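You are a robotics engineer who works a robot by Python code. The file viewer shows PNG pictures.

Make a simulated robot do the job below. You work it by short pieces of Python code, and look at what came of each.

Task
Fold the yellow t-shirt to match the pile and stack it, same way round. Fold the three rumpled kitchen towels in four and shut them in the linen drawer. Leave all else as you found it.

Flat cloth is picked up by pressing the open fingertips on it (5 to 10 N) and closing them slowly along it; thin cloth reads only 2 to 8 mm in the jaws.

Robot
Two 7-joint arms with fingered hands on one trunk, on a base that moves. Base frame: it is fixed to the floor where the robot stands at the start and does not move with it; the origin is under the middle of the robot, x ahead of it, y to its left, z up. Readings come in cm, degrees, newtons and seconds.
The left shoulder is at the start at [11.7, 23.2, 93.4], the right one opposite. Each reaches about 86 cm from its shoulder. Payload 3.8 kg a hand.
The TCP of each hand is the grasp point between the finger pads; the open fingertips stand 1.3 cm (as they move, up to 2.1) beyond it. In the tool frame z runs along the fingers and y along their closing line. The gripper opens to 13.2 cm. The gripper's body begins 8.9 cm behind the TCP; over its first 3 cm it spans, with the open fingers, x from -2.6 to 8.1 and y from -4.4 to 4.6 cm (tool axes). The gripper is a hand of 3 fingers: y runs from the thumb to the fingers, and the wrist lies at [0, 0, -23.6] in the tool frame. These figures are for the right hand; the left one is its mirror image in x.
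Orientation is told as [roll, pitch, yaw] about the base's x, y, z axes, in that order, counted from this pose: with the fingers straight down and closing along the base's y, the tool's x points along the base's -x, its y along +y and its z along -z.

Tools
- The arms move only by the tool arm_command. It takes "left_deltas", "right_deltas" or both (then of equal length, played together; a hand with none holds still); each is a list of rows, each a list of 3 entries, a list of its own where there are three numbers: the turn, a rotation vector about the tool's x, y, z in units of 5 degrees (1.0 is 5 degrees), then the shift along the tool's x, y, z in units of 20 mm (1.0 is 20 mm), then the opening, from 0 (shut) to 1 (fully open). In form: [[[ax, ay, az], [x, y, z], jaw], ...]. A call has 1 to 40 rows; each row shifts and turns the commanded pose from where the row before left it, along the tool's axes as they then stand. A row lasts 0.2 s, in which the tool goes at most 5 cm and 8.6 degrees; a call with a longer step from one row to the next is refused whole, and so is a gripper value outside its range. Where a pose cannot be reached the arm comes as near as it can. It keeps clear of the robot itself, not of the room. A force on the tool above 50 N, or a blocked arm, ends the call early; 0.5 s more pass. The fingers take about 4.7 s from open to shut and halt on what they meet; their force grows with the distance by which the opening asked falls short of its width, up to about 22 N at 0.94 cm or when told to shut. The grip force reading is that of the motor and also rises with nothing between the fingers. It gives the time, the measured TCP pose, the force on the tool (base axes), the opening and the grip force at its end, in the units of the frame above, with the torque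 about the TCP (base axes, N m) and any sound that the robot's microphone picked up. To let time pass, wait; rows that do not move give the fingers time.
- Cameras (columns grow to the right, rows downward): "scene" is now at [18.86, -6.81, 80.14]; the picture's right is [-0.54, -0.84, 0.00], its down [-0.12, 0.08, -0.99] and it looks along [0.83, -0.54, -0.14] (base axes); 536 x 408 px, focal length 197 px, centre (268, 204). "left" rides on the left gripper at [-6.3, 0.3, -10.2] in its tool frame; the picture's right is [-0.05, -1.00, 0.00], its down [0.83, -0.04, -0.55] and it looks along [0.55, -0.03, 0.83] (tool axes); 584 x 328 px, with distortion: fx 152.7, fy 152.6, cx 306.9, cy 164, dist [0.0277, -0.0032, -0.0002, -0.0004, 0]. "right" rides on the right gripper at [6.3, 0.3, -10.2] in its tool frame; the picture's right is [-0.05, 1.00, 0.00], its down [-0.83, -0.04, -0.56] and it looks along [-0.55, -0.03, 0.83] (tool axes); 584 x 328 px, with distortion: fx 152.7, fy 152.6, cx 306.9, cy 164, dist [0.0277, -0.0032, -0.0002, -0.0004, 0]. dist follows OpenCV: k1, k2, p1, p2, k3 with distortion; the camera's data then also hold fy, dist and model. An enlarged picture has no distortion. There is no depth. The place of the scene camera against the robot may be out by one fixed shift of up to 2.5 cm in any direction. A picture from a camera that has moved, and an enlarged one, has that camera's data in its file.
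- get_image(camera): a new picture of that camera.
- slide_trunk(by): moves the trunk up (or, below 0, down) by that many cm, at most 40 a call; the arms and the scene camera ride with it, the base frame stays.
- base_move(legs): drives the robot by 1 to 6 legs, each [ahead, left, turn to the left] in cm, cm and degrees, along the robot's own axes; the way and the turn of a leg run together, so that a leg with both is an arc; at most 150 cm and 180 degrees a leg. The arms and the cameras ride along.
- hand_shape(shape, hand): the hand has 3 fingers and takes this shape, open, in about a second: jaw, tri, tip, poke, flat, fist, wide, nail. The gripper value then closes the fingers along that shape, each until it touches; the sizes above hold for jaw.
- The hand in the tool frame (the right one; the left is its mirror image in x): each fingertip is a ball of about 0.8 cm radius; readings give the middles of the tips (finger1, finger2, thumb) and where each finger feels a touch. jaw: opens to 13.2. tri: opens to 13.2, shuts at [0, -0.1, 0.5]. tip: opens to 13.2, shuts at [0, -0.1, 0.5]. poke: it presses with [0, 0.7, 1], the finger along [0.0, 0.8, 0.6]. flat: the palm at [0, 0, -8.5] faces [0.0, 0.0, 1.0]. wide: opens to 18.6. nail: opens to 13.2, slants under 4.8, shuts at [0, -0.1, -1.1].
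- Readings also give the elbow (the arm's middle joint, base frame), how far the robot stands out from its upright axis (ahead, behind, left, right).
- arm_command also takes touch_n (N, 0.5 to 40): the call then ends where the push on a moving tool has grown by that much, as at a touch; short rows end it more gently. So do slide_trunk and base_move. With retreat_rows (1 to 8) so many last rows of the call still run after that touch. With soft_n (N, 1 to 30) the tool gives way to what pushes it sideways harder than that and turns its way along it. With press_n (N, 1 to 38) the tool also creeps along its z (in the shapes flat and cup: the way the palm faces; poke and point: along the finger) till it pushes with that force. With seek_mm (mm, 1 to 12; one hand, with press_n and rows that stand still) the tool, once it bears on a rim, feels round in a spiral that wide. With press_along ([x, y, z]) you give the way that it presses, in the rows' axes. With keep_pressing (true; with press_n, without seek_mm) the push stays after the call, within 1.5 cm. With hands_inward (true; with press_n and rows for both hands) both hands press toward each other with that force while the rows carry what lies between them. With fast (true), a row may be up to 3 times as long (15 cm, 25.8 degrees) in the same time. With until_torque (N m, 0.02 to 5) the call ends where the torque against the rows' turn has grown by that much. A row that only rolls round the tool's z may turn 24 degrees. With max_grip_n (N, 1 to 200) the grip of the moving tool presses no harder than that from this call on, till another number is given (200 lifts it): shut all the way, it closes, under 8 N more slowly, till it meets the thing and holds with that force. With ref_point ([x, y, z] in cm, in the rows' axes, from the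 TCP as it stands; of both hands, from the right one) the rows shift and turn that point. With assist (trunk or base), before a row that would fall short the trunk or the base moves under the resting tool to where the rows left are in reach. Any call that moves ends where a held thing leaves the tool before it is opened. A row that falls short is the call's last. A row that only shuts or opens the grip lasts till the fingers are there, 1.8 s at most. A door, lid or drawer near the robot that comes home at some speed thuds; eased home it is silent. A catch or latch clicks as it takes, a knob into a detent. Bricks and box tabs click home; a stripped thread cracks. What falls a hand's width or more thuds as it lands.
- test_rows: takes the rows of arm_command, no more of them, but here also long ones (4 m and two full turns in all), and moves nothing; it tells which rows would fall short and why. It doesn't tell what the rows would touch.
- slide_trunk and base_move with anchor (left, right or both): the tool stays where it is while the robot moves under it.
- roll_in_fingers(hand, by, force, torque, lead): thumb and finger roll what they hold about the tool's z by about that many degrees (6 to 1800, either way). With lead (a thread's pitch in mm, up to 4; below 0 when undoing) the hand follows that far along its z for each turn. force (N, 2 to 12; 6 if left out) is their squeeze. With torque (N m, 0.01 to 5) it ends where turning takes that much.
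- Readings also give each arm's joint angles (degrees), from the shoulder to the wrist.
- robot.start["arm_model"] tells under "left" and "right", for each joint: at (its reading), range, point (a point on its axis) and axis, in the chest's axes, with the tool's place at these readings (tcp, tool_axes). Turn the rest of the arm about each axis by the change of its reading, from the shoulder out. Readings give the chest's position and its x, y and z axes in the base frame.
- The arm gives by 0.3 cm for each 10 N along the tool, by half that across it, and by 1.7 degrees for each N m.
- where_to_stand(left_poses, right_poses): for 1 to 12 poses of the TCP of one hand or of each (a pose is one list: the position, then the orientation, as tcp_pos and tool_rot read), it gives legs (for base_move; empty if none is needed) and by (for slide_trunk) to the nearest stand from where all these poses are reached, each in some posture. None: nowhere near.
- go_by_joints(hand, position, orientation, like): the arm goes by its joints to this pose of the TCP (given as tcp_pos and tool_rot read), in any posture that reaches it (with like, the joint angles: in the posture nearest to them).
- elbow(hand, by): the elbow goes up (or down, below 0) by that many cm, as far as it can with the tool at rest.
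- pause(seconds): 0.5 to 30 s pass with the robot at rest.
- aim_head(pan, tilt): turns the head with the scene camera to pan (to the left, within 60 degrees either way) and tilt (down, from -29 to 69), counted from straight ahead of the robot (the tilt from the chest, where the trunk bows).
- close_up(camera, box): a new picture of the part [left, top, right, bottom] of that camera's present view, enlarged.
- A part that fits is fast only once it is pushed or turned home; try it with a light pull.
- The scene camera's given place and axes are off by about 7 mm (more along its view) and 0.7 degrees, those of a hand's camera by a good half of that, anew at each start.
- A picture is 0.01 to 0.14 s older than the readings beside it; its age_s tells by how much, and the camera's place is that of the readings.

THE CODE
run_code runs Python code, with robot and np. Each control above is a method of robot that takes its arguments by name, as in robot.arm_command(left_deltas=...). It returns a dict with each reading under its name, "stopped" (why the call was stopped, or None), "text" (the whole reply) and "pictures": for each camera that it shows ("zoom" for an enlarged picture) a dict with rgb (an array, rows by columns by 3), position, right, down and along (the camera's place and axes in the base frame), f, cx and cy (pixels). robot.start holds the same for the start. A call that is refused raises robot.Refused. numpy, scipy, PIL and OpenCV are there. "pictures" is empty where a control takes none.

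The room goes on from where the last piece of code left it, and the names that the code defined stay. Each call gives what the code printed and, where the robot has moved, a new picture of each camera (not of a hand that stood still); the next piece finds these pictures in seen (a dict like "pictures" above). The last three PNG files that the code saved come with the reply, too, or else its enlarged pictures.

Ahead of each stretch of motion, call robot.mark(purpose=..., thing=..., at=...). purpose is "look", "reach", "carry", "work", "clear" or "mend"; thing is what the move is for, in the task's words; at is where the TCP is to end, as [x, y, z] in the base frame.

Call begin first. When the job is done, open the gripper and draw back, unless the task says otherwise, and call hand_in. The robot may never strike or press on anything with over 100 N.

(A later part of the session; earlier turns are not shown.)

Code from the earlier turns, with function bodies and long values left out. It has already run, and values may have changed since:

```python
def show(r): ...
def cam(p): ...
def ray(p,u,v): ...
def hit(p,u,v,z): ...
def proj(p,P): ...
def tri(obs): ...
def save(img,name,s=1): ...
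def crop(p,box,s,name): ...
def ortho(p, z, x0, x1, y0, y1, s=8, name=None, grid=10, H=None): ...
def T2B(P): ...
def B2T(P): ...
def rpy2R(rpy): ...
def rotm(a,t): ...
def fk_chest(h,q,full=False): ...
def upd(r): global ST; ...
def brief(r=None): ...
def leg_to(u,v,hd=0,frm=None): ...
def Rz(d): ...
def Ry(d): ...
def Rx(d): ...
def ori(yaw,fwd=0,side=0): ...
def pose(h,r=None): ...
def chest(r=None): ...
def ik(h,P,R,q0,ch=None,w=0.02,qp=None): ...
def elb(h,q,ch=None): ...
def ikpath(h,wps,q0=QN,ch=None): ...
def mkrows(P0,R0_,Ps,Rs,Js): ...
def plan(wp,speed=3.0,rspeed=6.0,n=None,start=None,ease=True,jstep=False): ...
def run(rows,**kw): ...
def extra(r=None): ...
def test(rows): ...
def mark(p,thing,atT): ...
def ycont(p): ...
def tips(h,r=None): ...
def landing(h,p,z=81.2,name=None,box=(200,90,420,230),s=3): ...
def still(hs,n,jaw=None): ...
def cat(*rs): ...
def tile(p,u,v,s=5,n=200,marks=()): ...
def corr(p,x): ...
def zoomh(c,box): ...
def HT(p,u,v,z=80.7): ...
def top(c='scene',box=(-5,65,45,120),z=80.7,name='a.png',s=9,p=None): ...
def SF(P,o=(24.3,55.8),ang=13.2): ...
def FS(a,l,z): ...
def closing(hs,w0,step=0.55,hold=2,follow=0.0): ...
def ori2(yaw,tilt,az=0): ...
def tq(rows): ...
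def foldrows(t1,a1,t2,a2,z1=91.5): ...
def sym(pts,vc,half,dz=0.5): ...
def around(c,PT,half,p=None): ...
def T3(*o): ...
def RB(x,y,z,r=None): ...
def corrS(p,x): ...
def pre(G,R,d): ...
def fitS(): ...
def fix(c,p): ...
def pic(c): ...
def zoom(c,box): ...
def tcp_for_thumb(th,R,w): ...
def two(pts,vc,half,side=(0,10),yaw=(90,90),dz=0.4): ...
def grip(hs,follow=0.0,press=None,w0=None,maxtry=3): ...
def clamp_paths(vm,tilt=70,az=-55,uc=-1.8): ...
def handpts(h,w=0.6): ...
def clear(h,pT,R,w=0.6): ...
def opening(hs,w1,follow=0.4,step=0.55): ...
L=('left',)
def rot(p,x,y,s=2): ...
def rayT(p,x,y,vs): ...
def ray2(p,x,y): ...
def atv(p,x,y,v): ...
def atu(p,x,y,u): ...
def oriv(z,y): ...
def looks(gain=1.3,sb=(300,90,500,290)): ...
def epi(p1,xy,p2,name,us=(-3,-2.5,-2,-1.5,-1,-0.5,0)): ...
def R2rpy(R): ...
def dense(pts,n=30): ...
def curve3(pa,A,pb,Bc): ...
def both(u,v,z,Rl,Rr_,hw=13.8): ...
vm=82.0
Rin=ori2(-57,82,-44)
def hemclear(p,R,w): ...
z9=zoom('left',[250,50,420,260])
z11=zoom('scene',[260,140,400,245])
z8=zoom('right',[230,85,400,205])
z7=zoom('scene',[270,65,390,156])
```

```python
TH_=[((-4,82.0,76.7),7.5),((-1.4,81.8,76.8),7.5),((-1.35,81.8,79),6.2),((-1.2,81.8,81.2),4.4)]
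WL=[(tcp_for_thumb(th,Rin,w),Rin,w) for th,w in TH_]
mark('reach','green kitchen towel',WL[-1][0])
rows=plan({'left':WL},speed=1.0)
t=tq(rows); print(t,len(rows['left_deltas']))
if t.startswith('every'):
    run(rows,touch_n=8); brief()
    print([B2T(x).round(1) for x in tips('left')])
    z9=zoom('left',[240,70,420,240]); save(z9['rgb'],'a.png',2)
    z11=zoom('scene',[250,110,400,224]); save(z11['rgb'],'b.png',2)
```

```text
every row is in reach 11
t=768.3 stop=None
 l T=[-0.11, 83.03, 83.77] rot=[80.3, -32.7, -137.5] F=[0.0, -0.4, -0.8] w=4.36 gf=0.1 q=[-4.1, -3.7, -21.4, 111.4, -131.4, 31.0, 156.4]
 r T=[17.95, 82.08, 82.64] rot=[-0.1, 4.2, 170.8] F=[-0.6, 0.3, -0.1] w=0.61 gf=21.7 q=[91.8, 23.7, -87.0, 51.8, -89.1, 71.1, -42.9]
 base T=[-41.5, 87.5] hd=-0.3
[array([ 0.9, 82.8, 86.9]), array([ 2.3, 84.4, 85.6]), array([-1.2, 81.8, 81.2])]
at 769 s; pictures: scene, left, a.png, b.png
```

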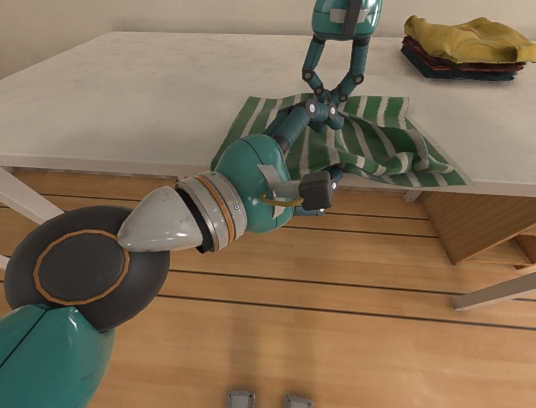

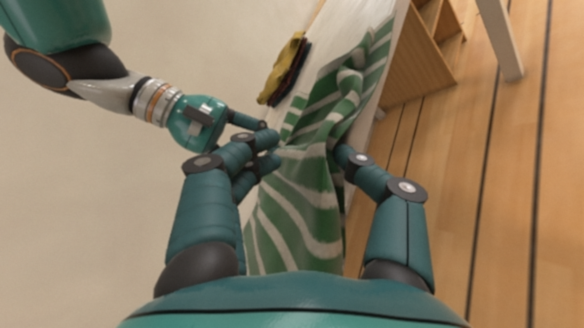

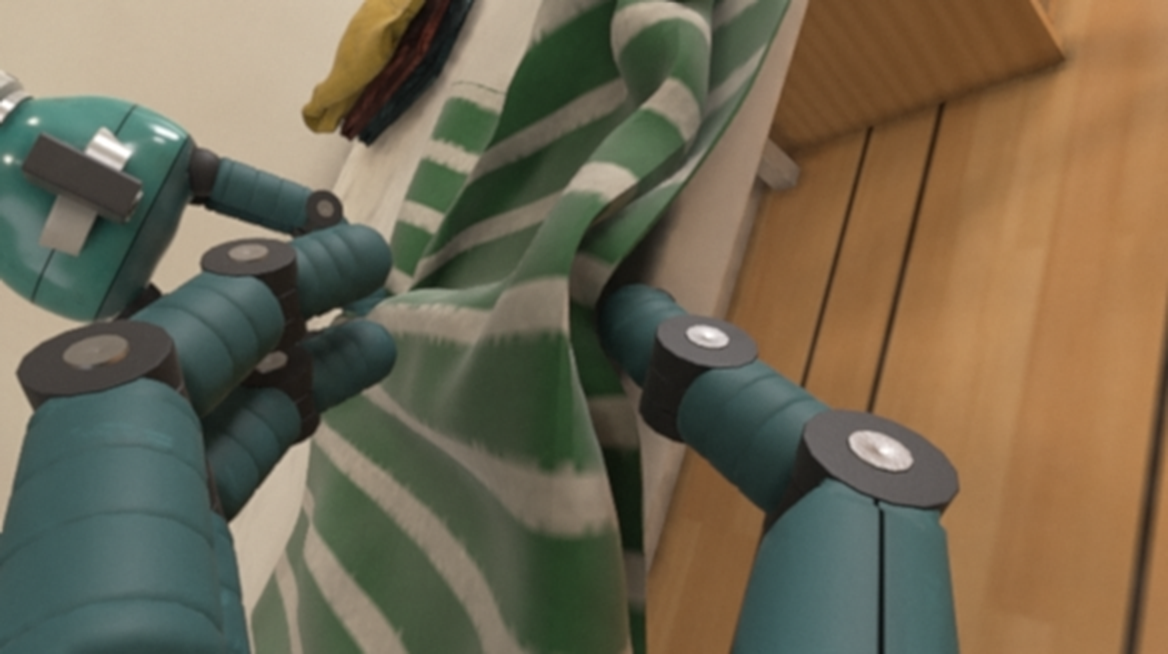

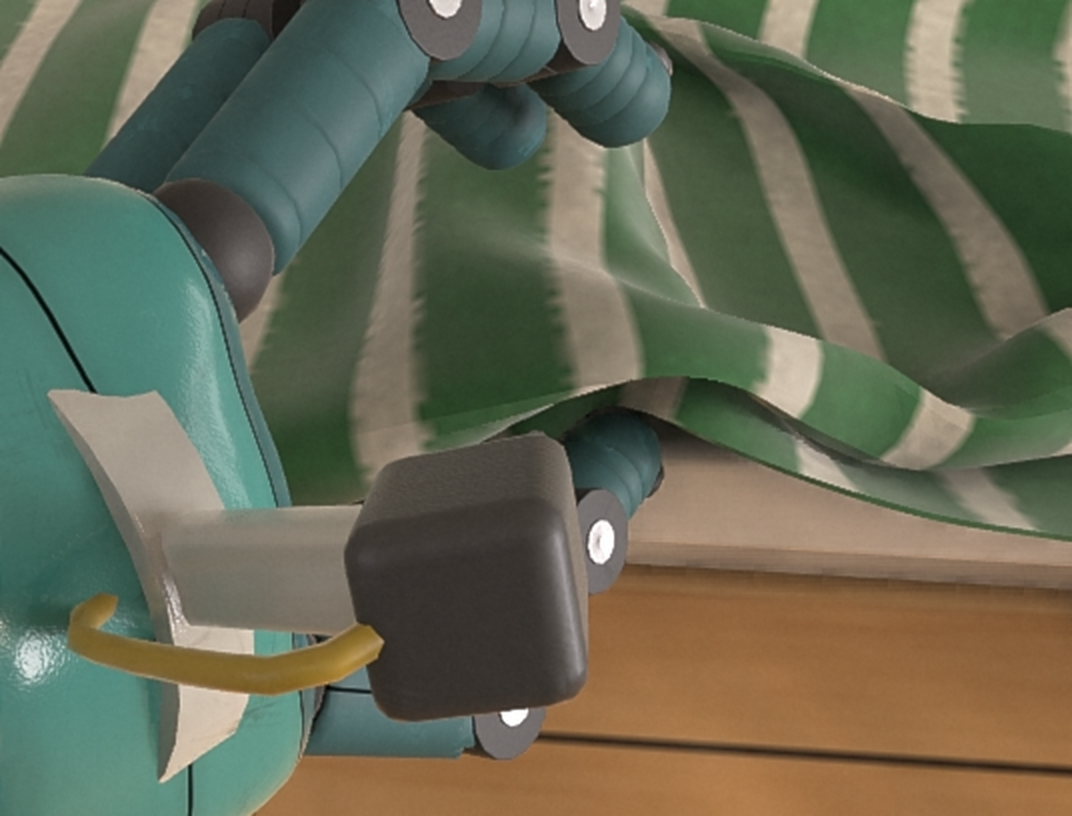

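```python
print('thumb',T3((z9,642/2,328/2),(z11,612/2,462/2)))
print('top s5',T3((z9,568/2,305/2),(z11,605/2,384/2)))
print('bot s5',T3((z9,606/2,285/2),(z11,650/2,413/2)))
print('bot s4',T3((z9,668/2,200/2),(z11,835/2,485/2)))
curve3(z9,[(598,315),(612,365),(635,400)],z11,[(520,440),(570,425),(600,408),(650,413)])
```

```text
thumb (array([-2.3, 82.3, 81.7]), [0.13, 0.13])
top s5 (array([-3.9, 83.3, 84.6]), [0.08, 0.08])
bot s5 (array([-2.8, 82.2, 83.3]), [0.13, 0.13])
bot s4 (array([-0.2, 77.6, 80.1]), [0.53, 0.53])
(598, 315) ((array([-5.5, 84. , 85.2]), [0.0, 0.0]), array([579., 420.]))
(612, 365) ((array([-3.2, 83.7, 83. ]), [0.0, 0.0]), array([549., 431.]))
(635, 400) ((array([114.2,  49.9, -20.9]), [0.03, 0.03]), array([541., 434.]))
at 769 s; pictures: none, as the robot has not moved
```

```python
p=tcp_for_thumb((0.5,81.7,81.7),Rin,4.4)
mark('reach','green kitchen towel',p)
run(plan({'left':[(p,Rin,4.4)]},speed=1.0),touch_n=8); brief()
z9=zoom('left',[240,70,420,240]); save(z9['rgb'],'a.png',2)
z11=zoom('scene',[250,110,400,224]); save(z11['rgb'],'b.png',2)
```

```text
t=769.9 stop=None
 l T=[1.63, 83.01, 84.26] rot=[80.7, -32.4, -138.3] F=[-0.2, -0.3, -0.6] w=4.36 gf=0.0 q=[-0.9, -4.0, -19.6, 109.6, -130.5, 32.3, 156.4]
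 r T=[17.97, 82.06, 82.59] rot=[-0.2, 4.2, 170.8] F=[-0.3, 0.5, -0.4] w=0.61 gf=22.1 q=[91.6, 23.5, -87.0, 51.5, -89.1, 71.1, -43.0]
 base T=[-41.5, 87.5] hd=-0.3
at 770 s; pictures: scene, left, a.png, b.png
```

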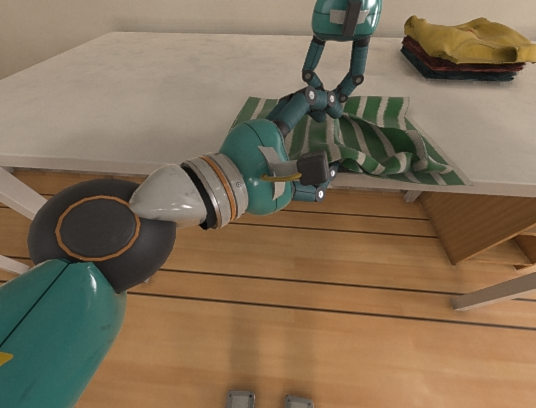

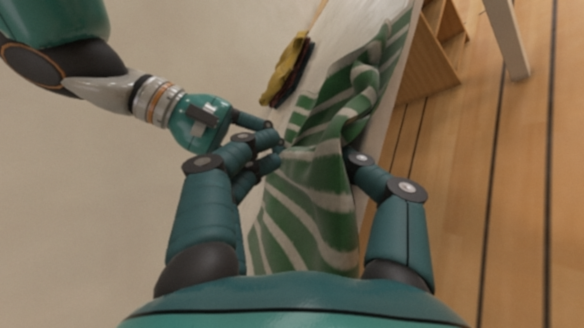

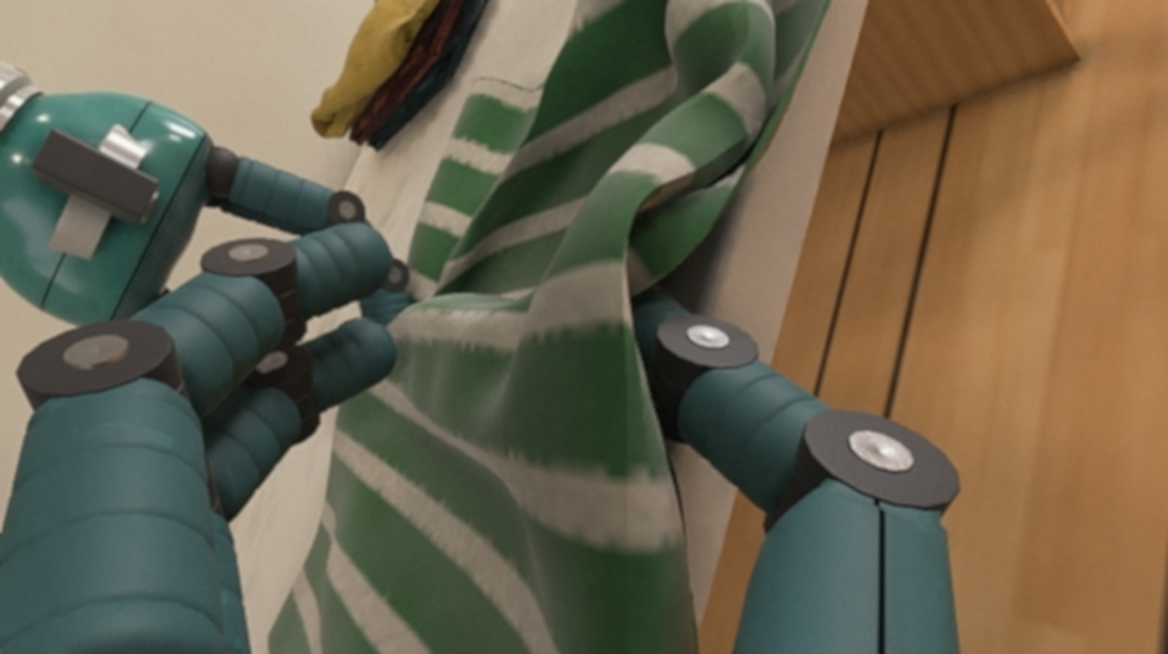

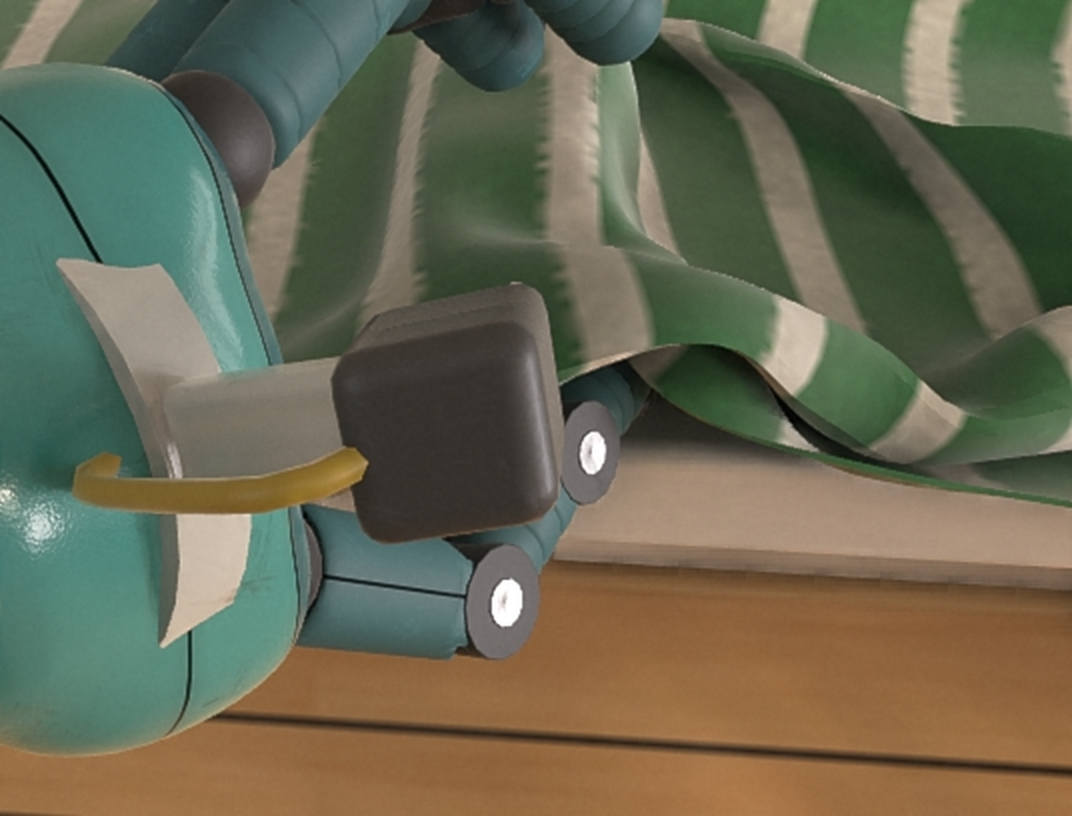

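```python
grip(L,follow=0.25)
print([B2T(x).round(1) for x in tips('left')])
z9=zoom('left',[240,70,420,240]); save(z9['rgb'],'a.png',2)
z11=zoom('scene',[250,90,400,204]); save(z11['rgb'],'b.png',2)
```

```text
t=773.2 stop=None
 l T=[1.24, 82.68, 83.51] rot=[80.7, -32.4, -138.3] F=[-0.1, -0.3, -0.3] w=0.00 gf=21.8 q=[-1.4, -3.7, -20.5, 108.5, -129.4, 30.8, 154.9]
 r T=[17.97, 82.08, 82.6] rot=[-0.1, 4.2, 170.8] F=[0.0, 0.5, -0.5] w=0.61 gf=22.7 q=[91.7, 23.5, -87.0, 51.5, -89.1, 71.1, -43.0]
 base T=[-41.5, 87.5] hd=-0.3
[array([ 1.4, 81.6, 84.7]), array([ 2.6, 83.3, 83.2]), array([ 1.2, 82.1, 82.8])]
at 773 s; pictures: scene, left, a.png, b.png
```

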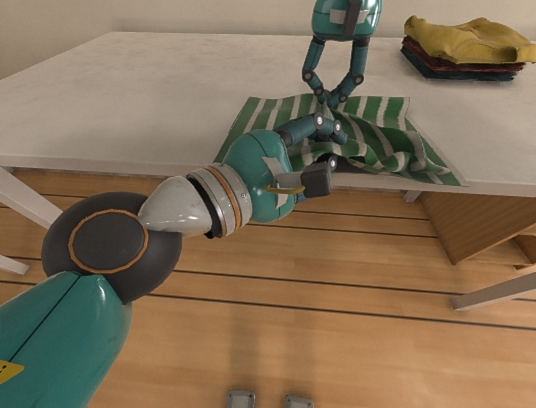

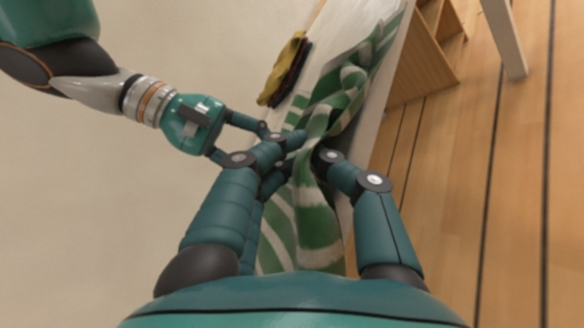

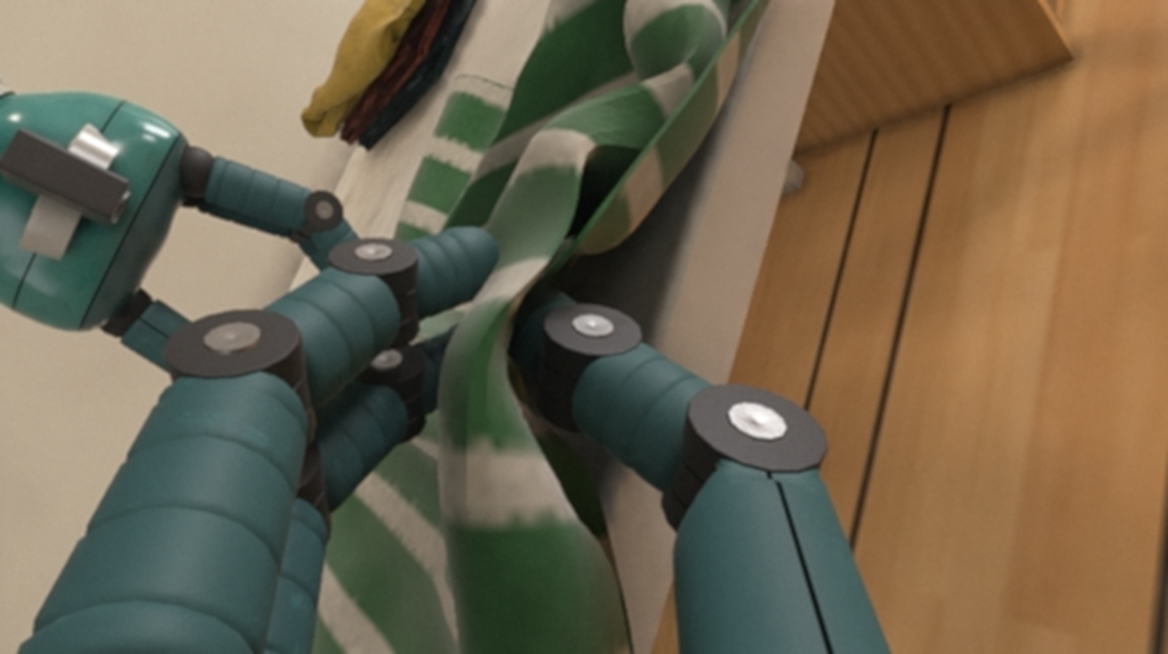

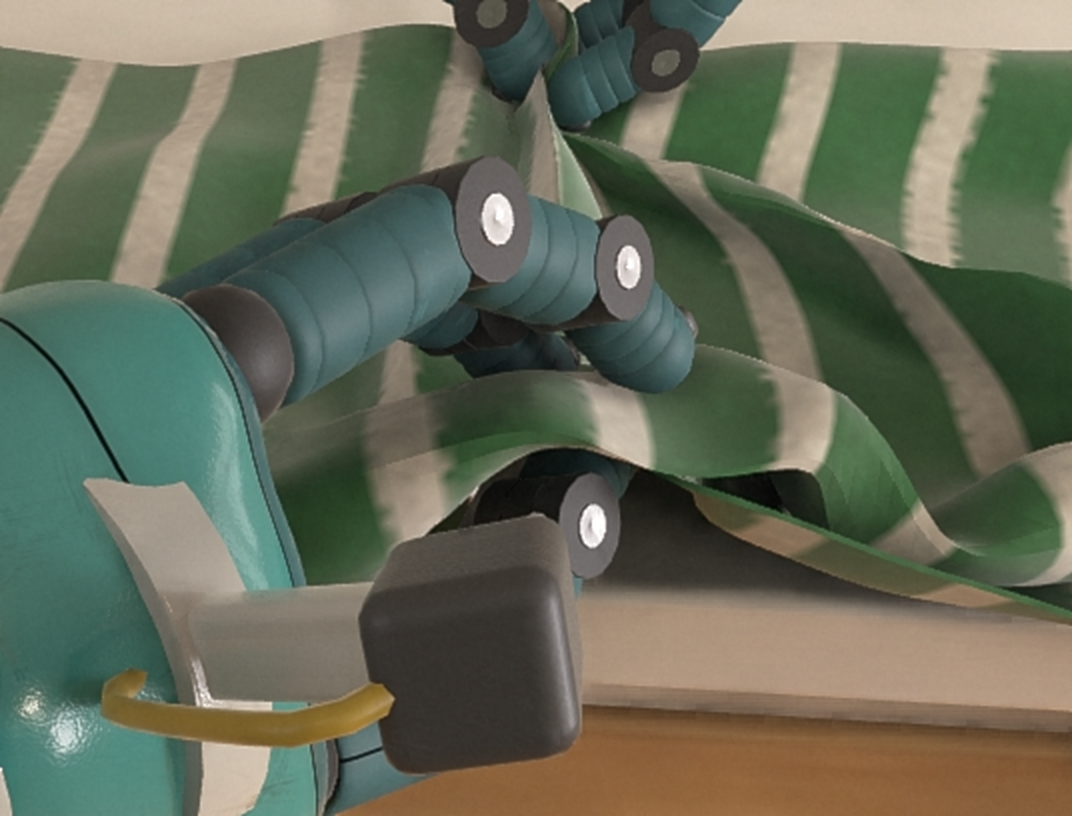

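```python
mark('work','green kitchen towel',(11,82,100.5))
rows=plan({'left':[((1.2,82.6,86),ori2(-62,80,-45),0),((1.6,82.4,93),ori2(-78,72,-49),0),((2,82.3,100.5),ori2(-90,63,-52),0)],
           'right':[((18.4,82,85.5),ori(180,5),0),((19.3,82,92.5),ori(180,11),0),((20.0,82,100.3),ori(180,17),0)]},speed=2.0)
t=tq(rows); print(t)
if t.startswith('every'):
    run(rows); brief()
    ps=pic('scene'); save(ps['rgb'],'a.png',2); pl=pic('left'); save(pl['rgb'],'l.png',2); pr=pic('right'); save(pr['rgb'],'r.png',2)
```

```text
every row is in reach
t=776.0 stop=None
 l T=[2.06, 82.38, 100.45] rot=[63.0, -0.1, -151.3] F=[3.5, -1.1, -1.2] w=0.00 gf=22.1 q=[28.5, -7.3, -13.7, 130.5, -156.1, 89.5, 163.9]
 r T=[19.86, 81.98, 100.33] rot=[0.2, 17.0, 170.8] F=[-3.4, 0.4, -0.2] w=0.58 gf=22.2 q=[106.4, 36.2, -84.0, 70.7, -91.7, 76.4, -32.1]
 base T=[-41.5, 87.5] hd=-0.3
at 777 s; pictures: scene, right, left, a.png, l.png, r.png
```

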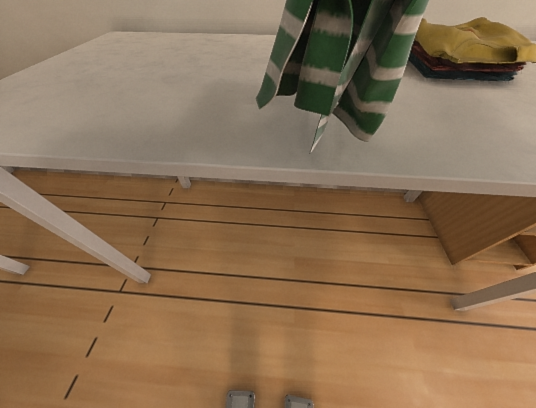

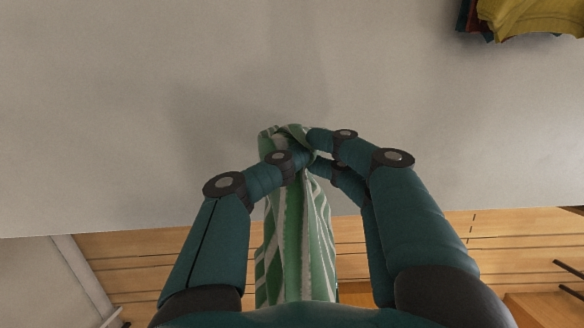

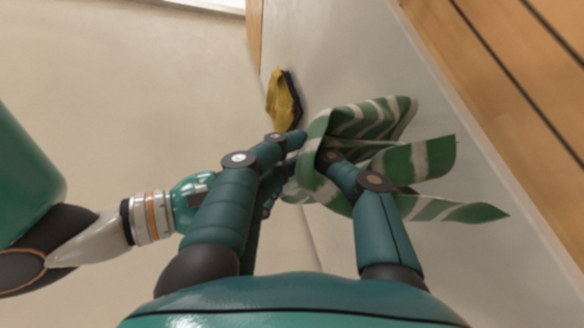

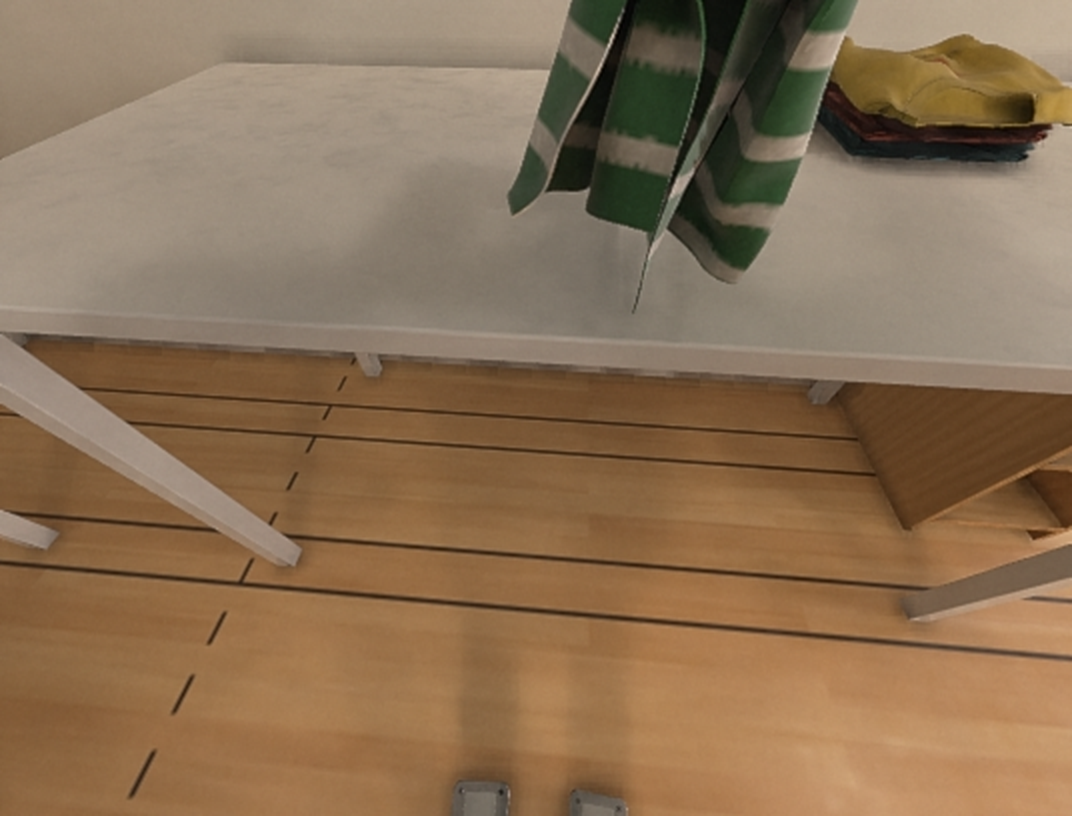

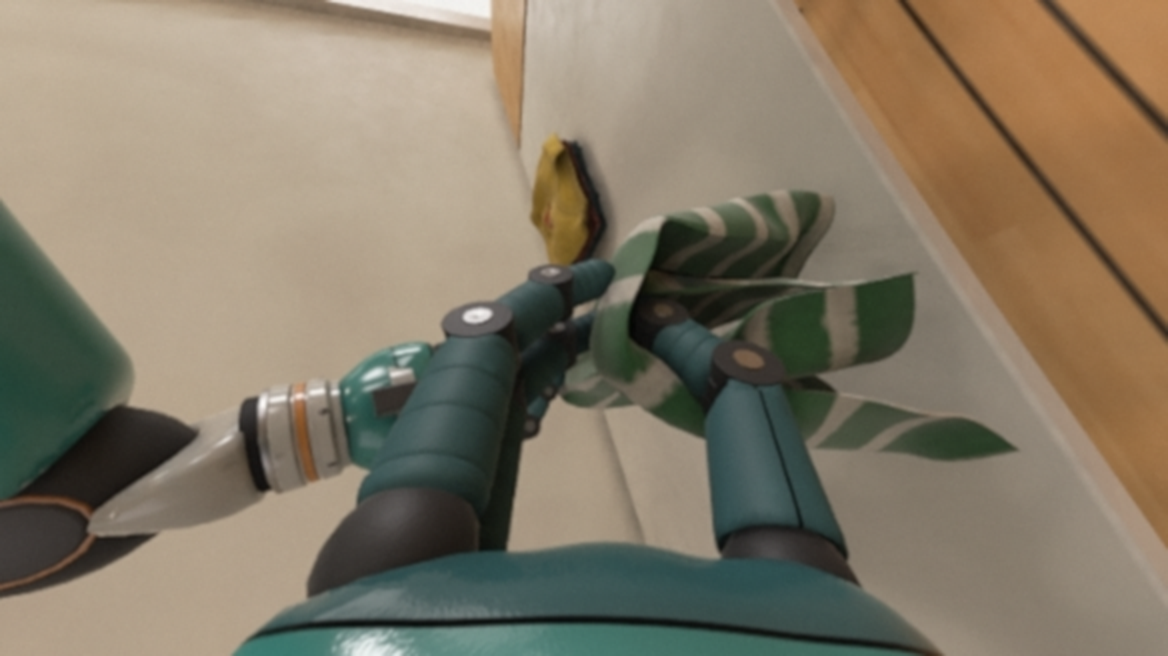

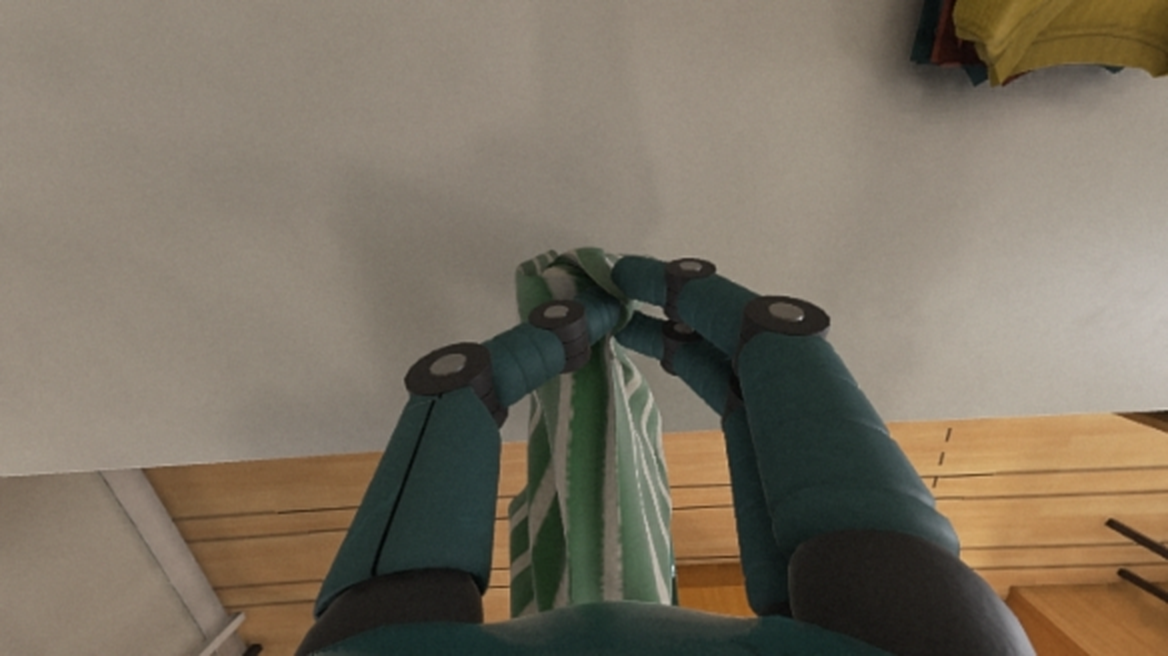

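```python
run(plan({'right':[((19.3,82,100.3),None,0)]},speed=1.0)); brief()
upd(robot.aim_head(pan=-5,tilt=25))
z9=zoom('left',[270,70,530,250]); save(z9['rgb'],'a.png',2)
z11=zoom('scene',[170,70,410,280]); save(z11['rgb'],'b.png',2)
```

```text
t=778.4 stop=None
 l T=[1.97, 82.36, 100.45] rot=[63.1, -0.2, -151.3] F=[0.8, -0.5, -1.1] w=0.00 gf=22.2 q=[28.4, -7.3, -13.8, 130.6, -156.0, 89.5, 164.0]
 r T=[19.44, 82.01, 100.23] rot=[0.1, 17.1, 170.8] F=[-0.9, 0.5, -0.4] w=0.58 gf=21.9 q=[106.3, 36.7, -84.1, 72.3, -92.1, 76.2, -31.0]
 base T=[-41.5, 87.5] hd=-0.3
at 780 s; pictures: scene, right, a.png, b.png
```

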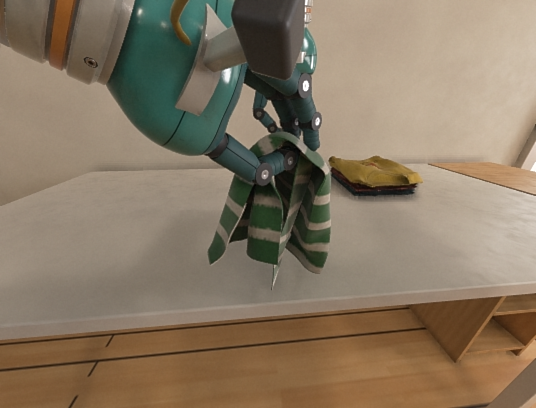

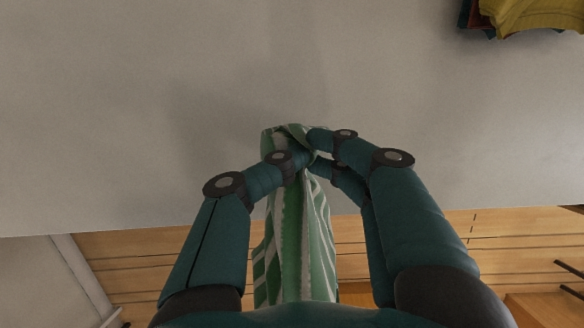

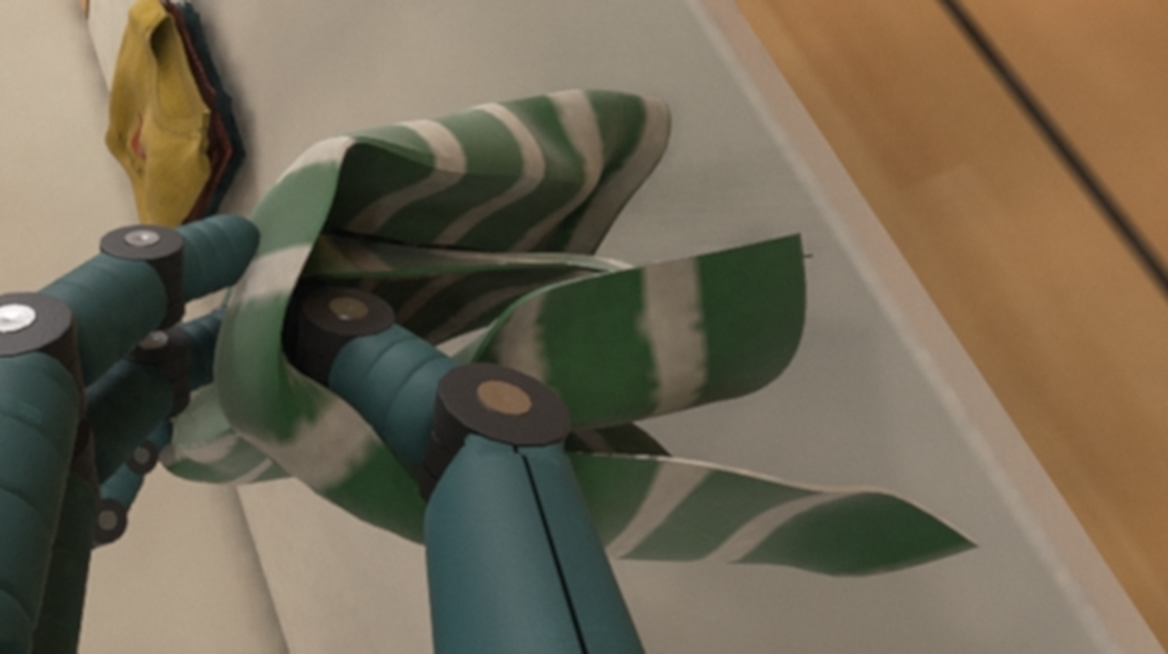

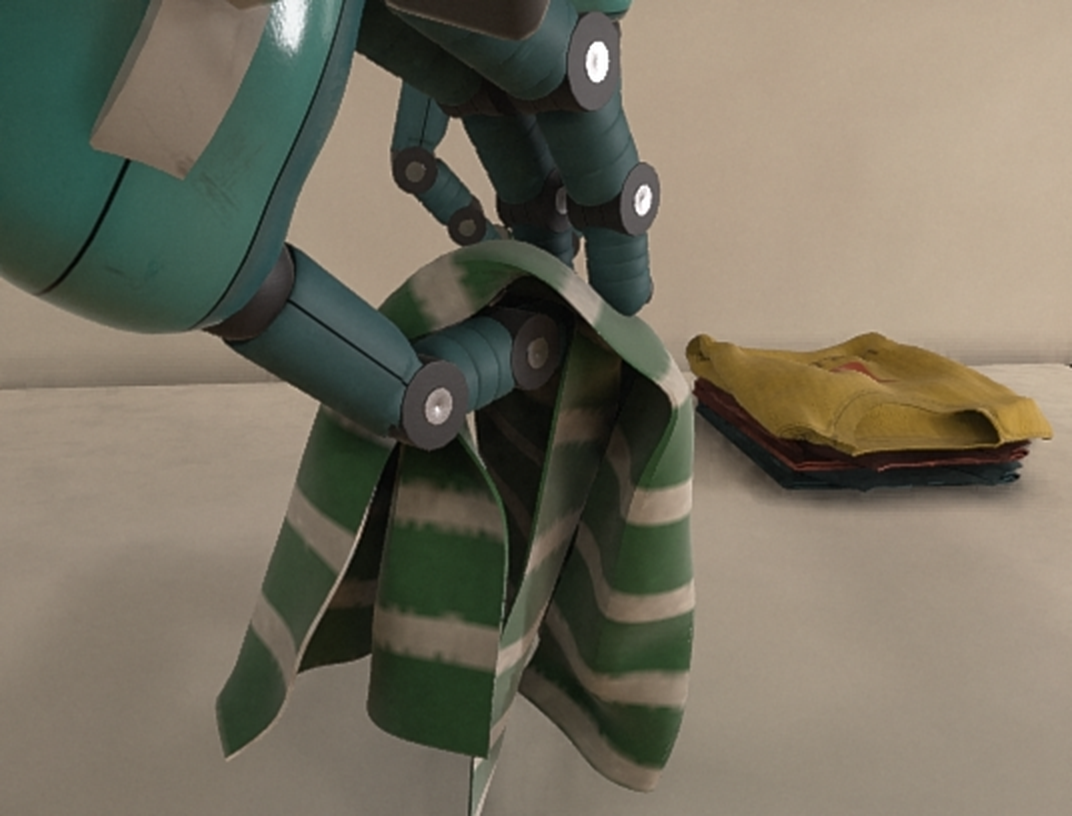

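```python
mark('carry','green kitchen towel',(7,-15,100))
upd(robot.base_move(legs=[leg_to(-45,-11,0)])); brief()
upd(robot.aim_head(pan=-8,tilt=52))
ps=pic('scene'); save(ps['rgb'],'a.png',2); pr=pic('right'); save(pr['rgb'],'r.png',2)
ortho(pr,66,-20,35,-42,5,s=14,name='o.png',H=T2B,grid=5)
```

```text
t=788.5 stop=None
 l T=[-0.9, -15.7, 100.45] rot=[63.1, -0.2, -150.7] F=[0.4, -0.3, -0.7] w=0.00 gf=22.1 q=[28.4, -7.3, -13.8, 130.6, -156.0, 89.4, 164.0]
 r T=[16.55, -15.86, 100.22] rot=[0.1, 17.1, 171.4] F=[-0.8, 0.2, -0.5] w=0.58 gf=22.4 q=[106.3, 36.7, -84.1, 72.3, -92.1, 76.3, -31.0]
 base T=[-44.6, -10.9] hd=0.6
at 790 s; pictures: scene, right, left, a.png, r.png, o.png
```

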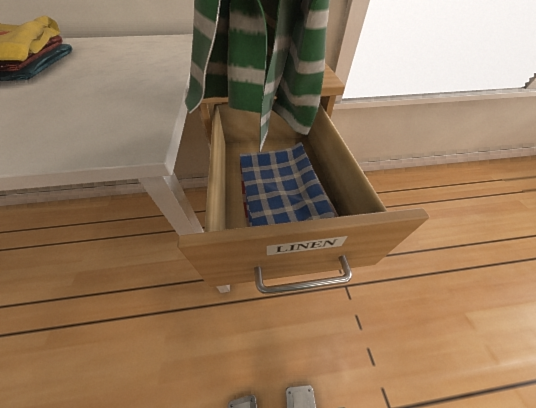

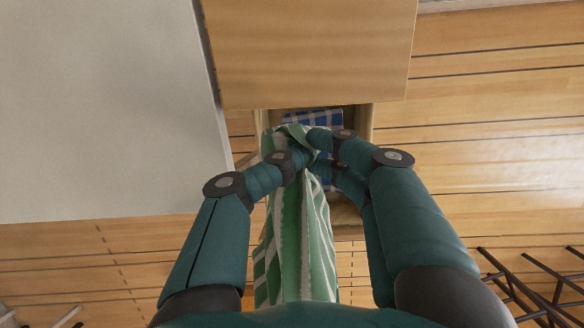

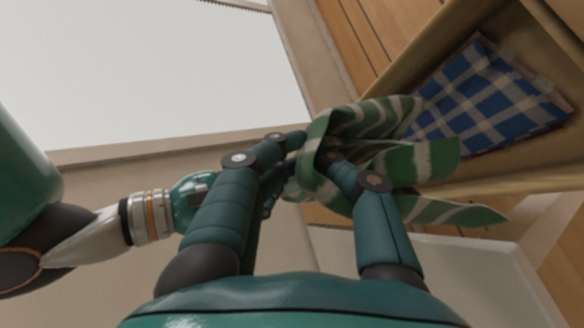

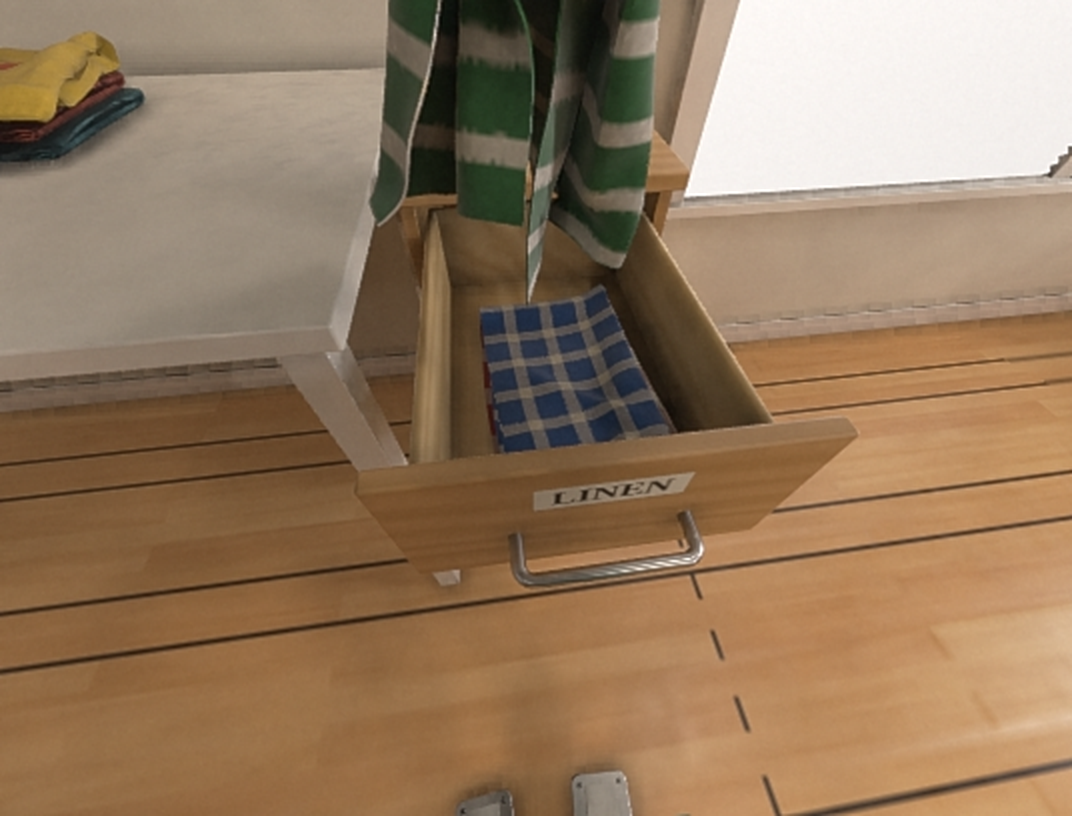

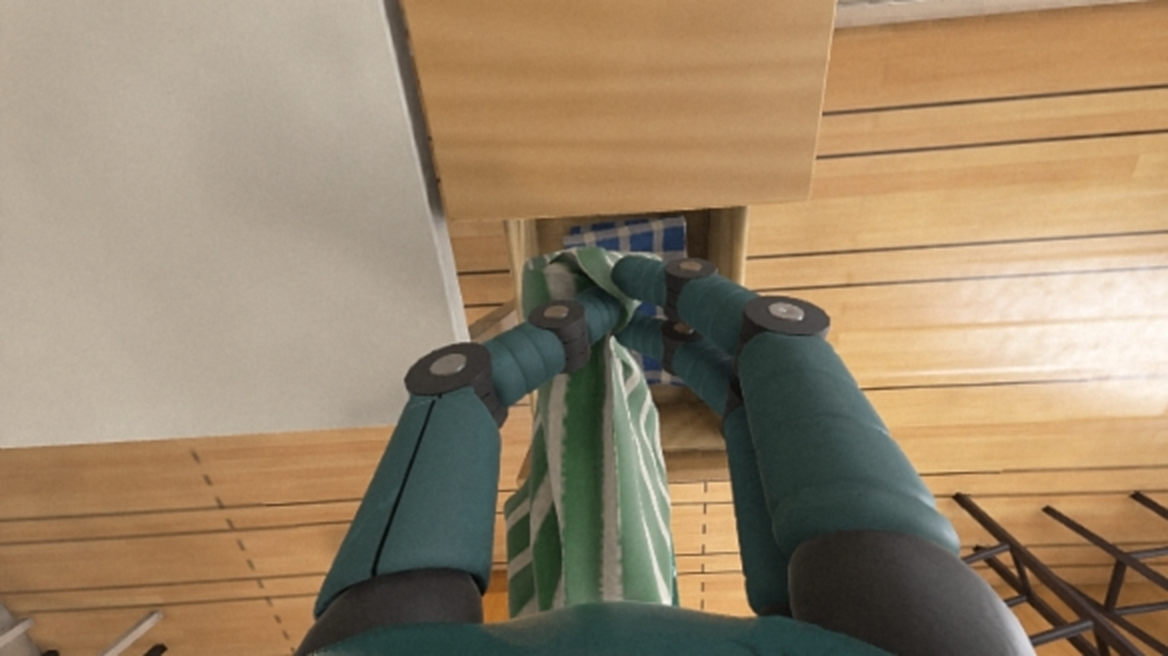

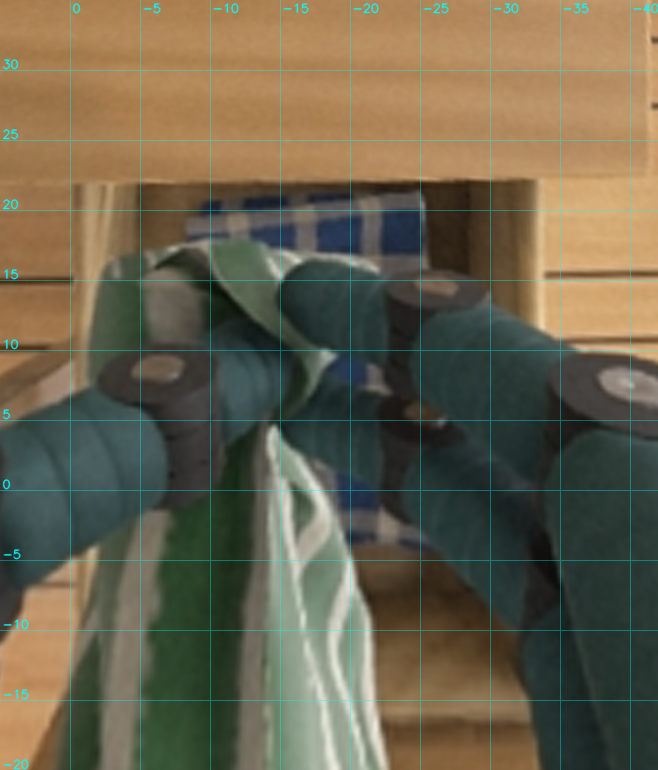

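```python
SP=17.15
L1=[((-2.4,-15,95),ori2(-90,62,-53),0),((-3.1,-14.2,88),ori2(-90,61,-55),0),((-3.5,-8.8,84.3),ori2(-90,59,-56),0),((-3.6,-5.6,82.8),ori2(-90,57,-56),0)]
R1=[((p[0]+SP,p[1],p[2]-0.2),ori(180,t_),0) for (p,_,_),t_ in zip(L1,(17,17,18,18))]
L2=[((-3.3,-6.2,79.7),ori2(-90,50,-57),0),((-2.6,-11.3,77),ori2(-90,36,-60),0),((-1.9,-17.5,74.2),ori2(-90,24,-63),0),((-1.2,-22.5,72),ori(203,2,-20),0),((-1.0,-25.2,68.8),ori(200,-4,-22),0)]
R2=[((l[0][0]+SP,v_,z_),ori(180,t_),0) for l,(v_,z_,t_) in zip(L2,[(-6.2,79.5,19),(-11.3,76.2,21),(-17.5,72.4,24),(-22,70,26),(-24.4,68.4,28)])]
for a,b in zip(L1+L2,R1+R2): print(a[0],clear('left',a[0],a[1]),np.round(b[0],1),clear('right',b[0],b[1]))
r1=plan({'left':L1,'right':R1},speed=2.2); print(tq(r1),len(r1['left_deltas']))
rall=plan({'left':L1+L2,'right':R1+R2},speed=3.0,rspeed=8); print(tq(rall),len(rall['left_deltas']))
def handgap(pl_,Rl,pr_,Rr_):
    A_=handpts('left',0.6); B_=handpts('right',0.6)
    Ca=T2B(pl_)+A_[:,:3]@Rl.T; Cb=T2B(pr_)+B_[:,:3]@Rr_.T
    return round(float((np.linalg.norm(Ca[:,None]-Cb[None],axis=2)-A_[:,3][:,None]-B_[:,3][None]).min()),1)
print([handgap(a[0],a[1],b[0],b[1]) for a,b in zip(L1+L2,R1+R2)])
```

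```text
(-2.4, -15, 95) {} [ 14.7 -15.   94.8] {}
(-3.1, -14.2, 88) {} [ 14.  -14.2  87.8] {}
(-3.5, -8.8, 84.3) {} [13.6 -8.8 84.1] {}
(-3.6, -5.6, 82.8) {} [13.6 -5.6 82.6] {}
(-3.3, -6.2, 79.7) {'front': 2.7, 'lwall': 2.6} [13.8 -6.2 79.5] {'table': 2.7}
(-2.6, -11.3, 77) {'lwall': 1.9} [ 14.6 -11.3  76.2] {}
(-1.9, -17.5, 74.2) {} [ 15.2 -17.5  72.4] {}
(-1.2, -22.5, 72) {} [ 16. -22.  70.] {'rwall': 2.8, 'cab': 2.6}
(-1.0, -25.2, 68.8) {'front': 1.4, 'rwall': 1.0} [ 16.2 -24.4  68.4] {'rwall': 0.5, 'cab': 2.5}
every row is in reach 13
every row is in reach 19
[11.0, 10.9, 10.5, 10.4, 9.8, 7.7, 4.6, 1.5, 0.5]
at 791 s; pictures: scene
```

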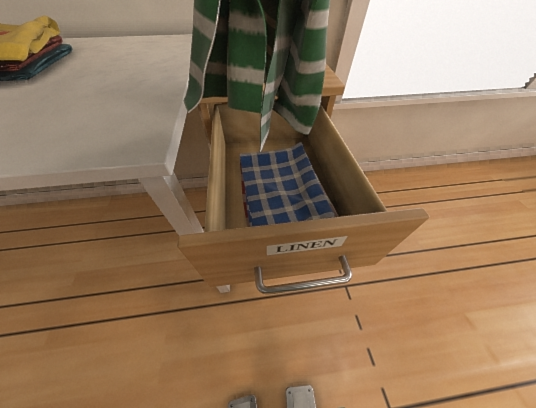

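```python
for tl in (20,22,24):
    print(tl,handgap(L2[-1][0],L2[-1][1],R2[-1][0],ori(180,tl)),clear('right',R2[-1][0],ori(180,tl)),clear('right',R2[-2][0],ori(180,tl)))
mark('carry','green kitchen towel',(5,-5.6,82.7))
run(r1); brief()
z11=zoom('scene',[150,50,400,240]); save(z11['rgb'],'b.png',2); pl=pic('left'); save(pl['rgb'],'l.png',2)
```

```text
20 2.6 {'rwall': 0.5, 'cab': 0.8} {'rwall': 2.9, 'cab': 1.3}
22 2.0 {'rwall': 0.4, 'cab': 1.2} {'rwall': 2.8, 'cab': 1.8}
24 1.5 {'rwall': 0.4, 'cab': 1.6} {'rwall': 2.9, 'cab': 2.2}
t=794.8 stop=None
 l T=[-3.63, -5.63, 82.81] rot=[57.0, 0.0, -155.2] F=[0.2, -0.3, -0.6] w=0.00 gf=22.3 q=[7.4, 8.7, -8.7, 121.5, -135.6, 71.3, 141.7]
 r T=[13.52, -5.66, 82.69] rot=[-0.2, 18.1, 170.9] F=[-0.2, 0.3, -0.7] w=0.58 gf=21.5 q=[94.6, 15.8, -90.6, 60.6, -104.8, 64.5, -19.2]
 base T=[-44.6, -10.9] hd=0.6
at 795 s; pictures: scene, right, left, b.png, l.png
```

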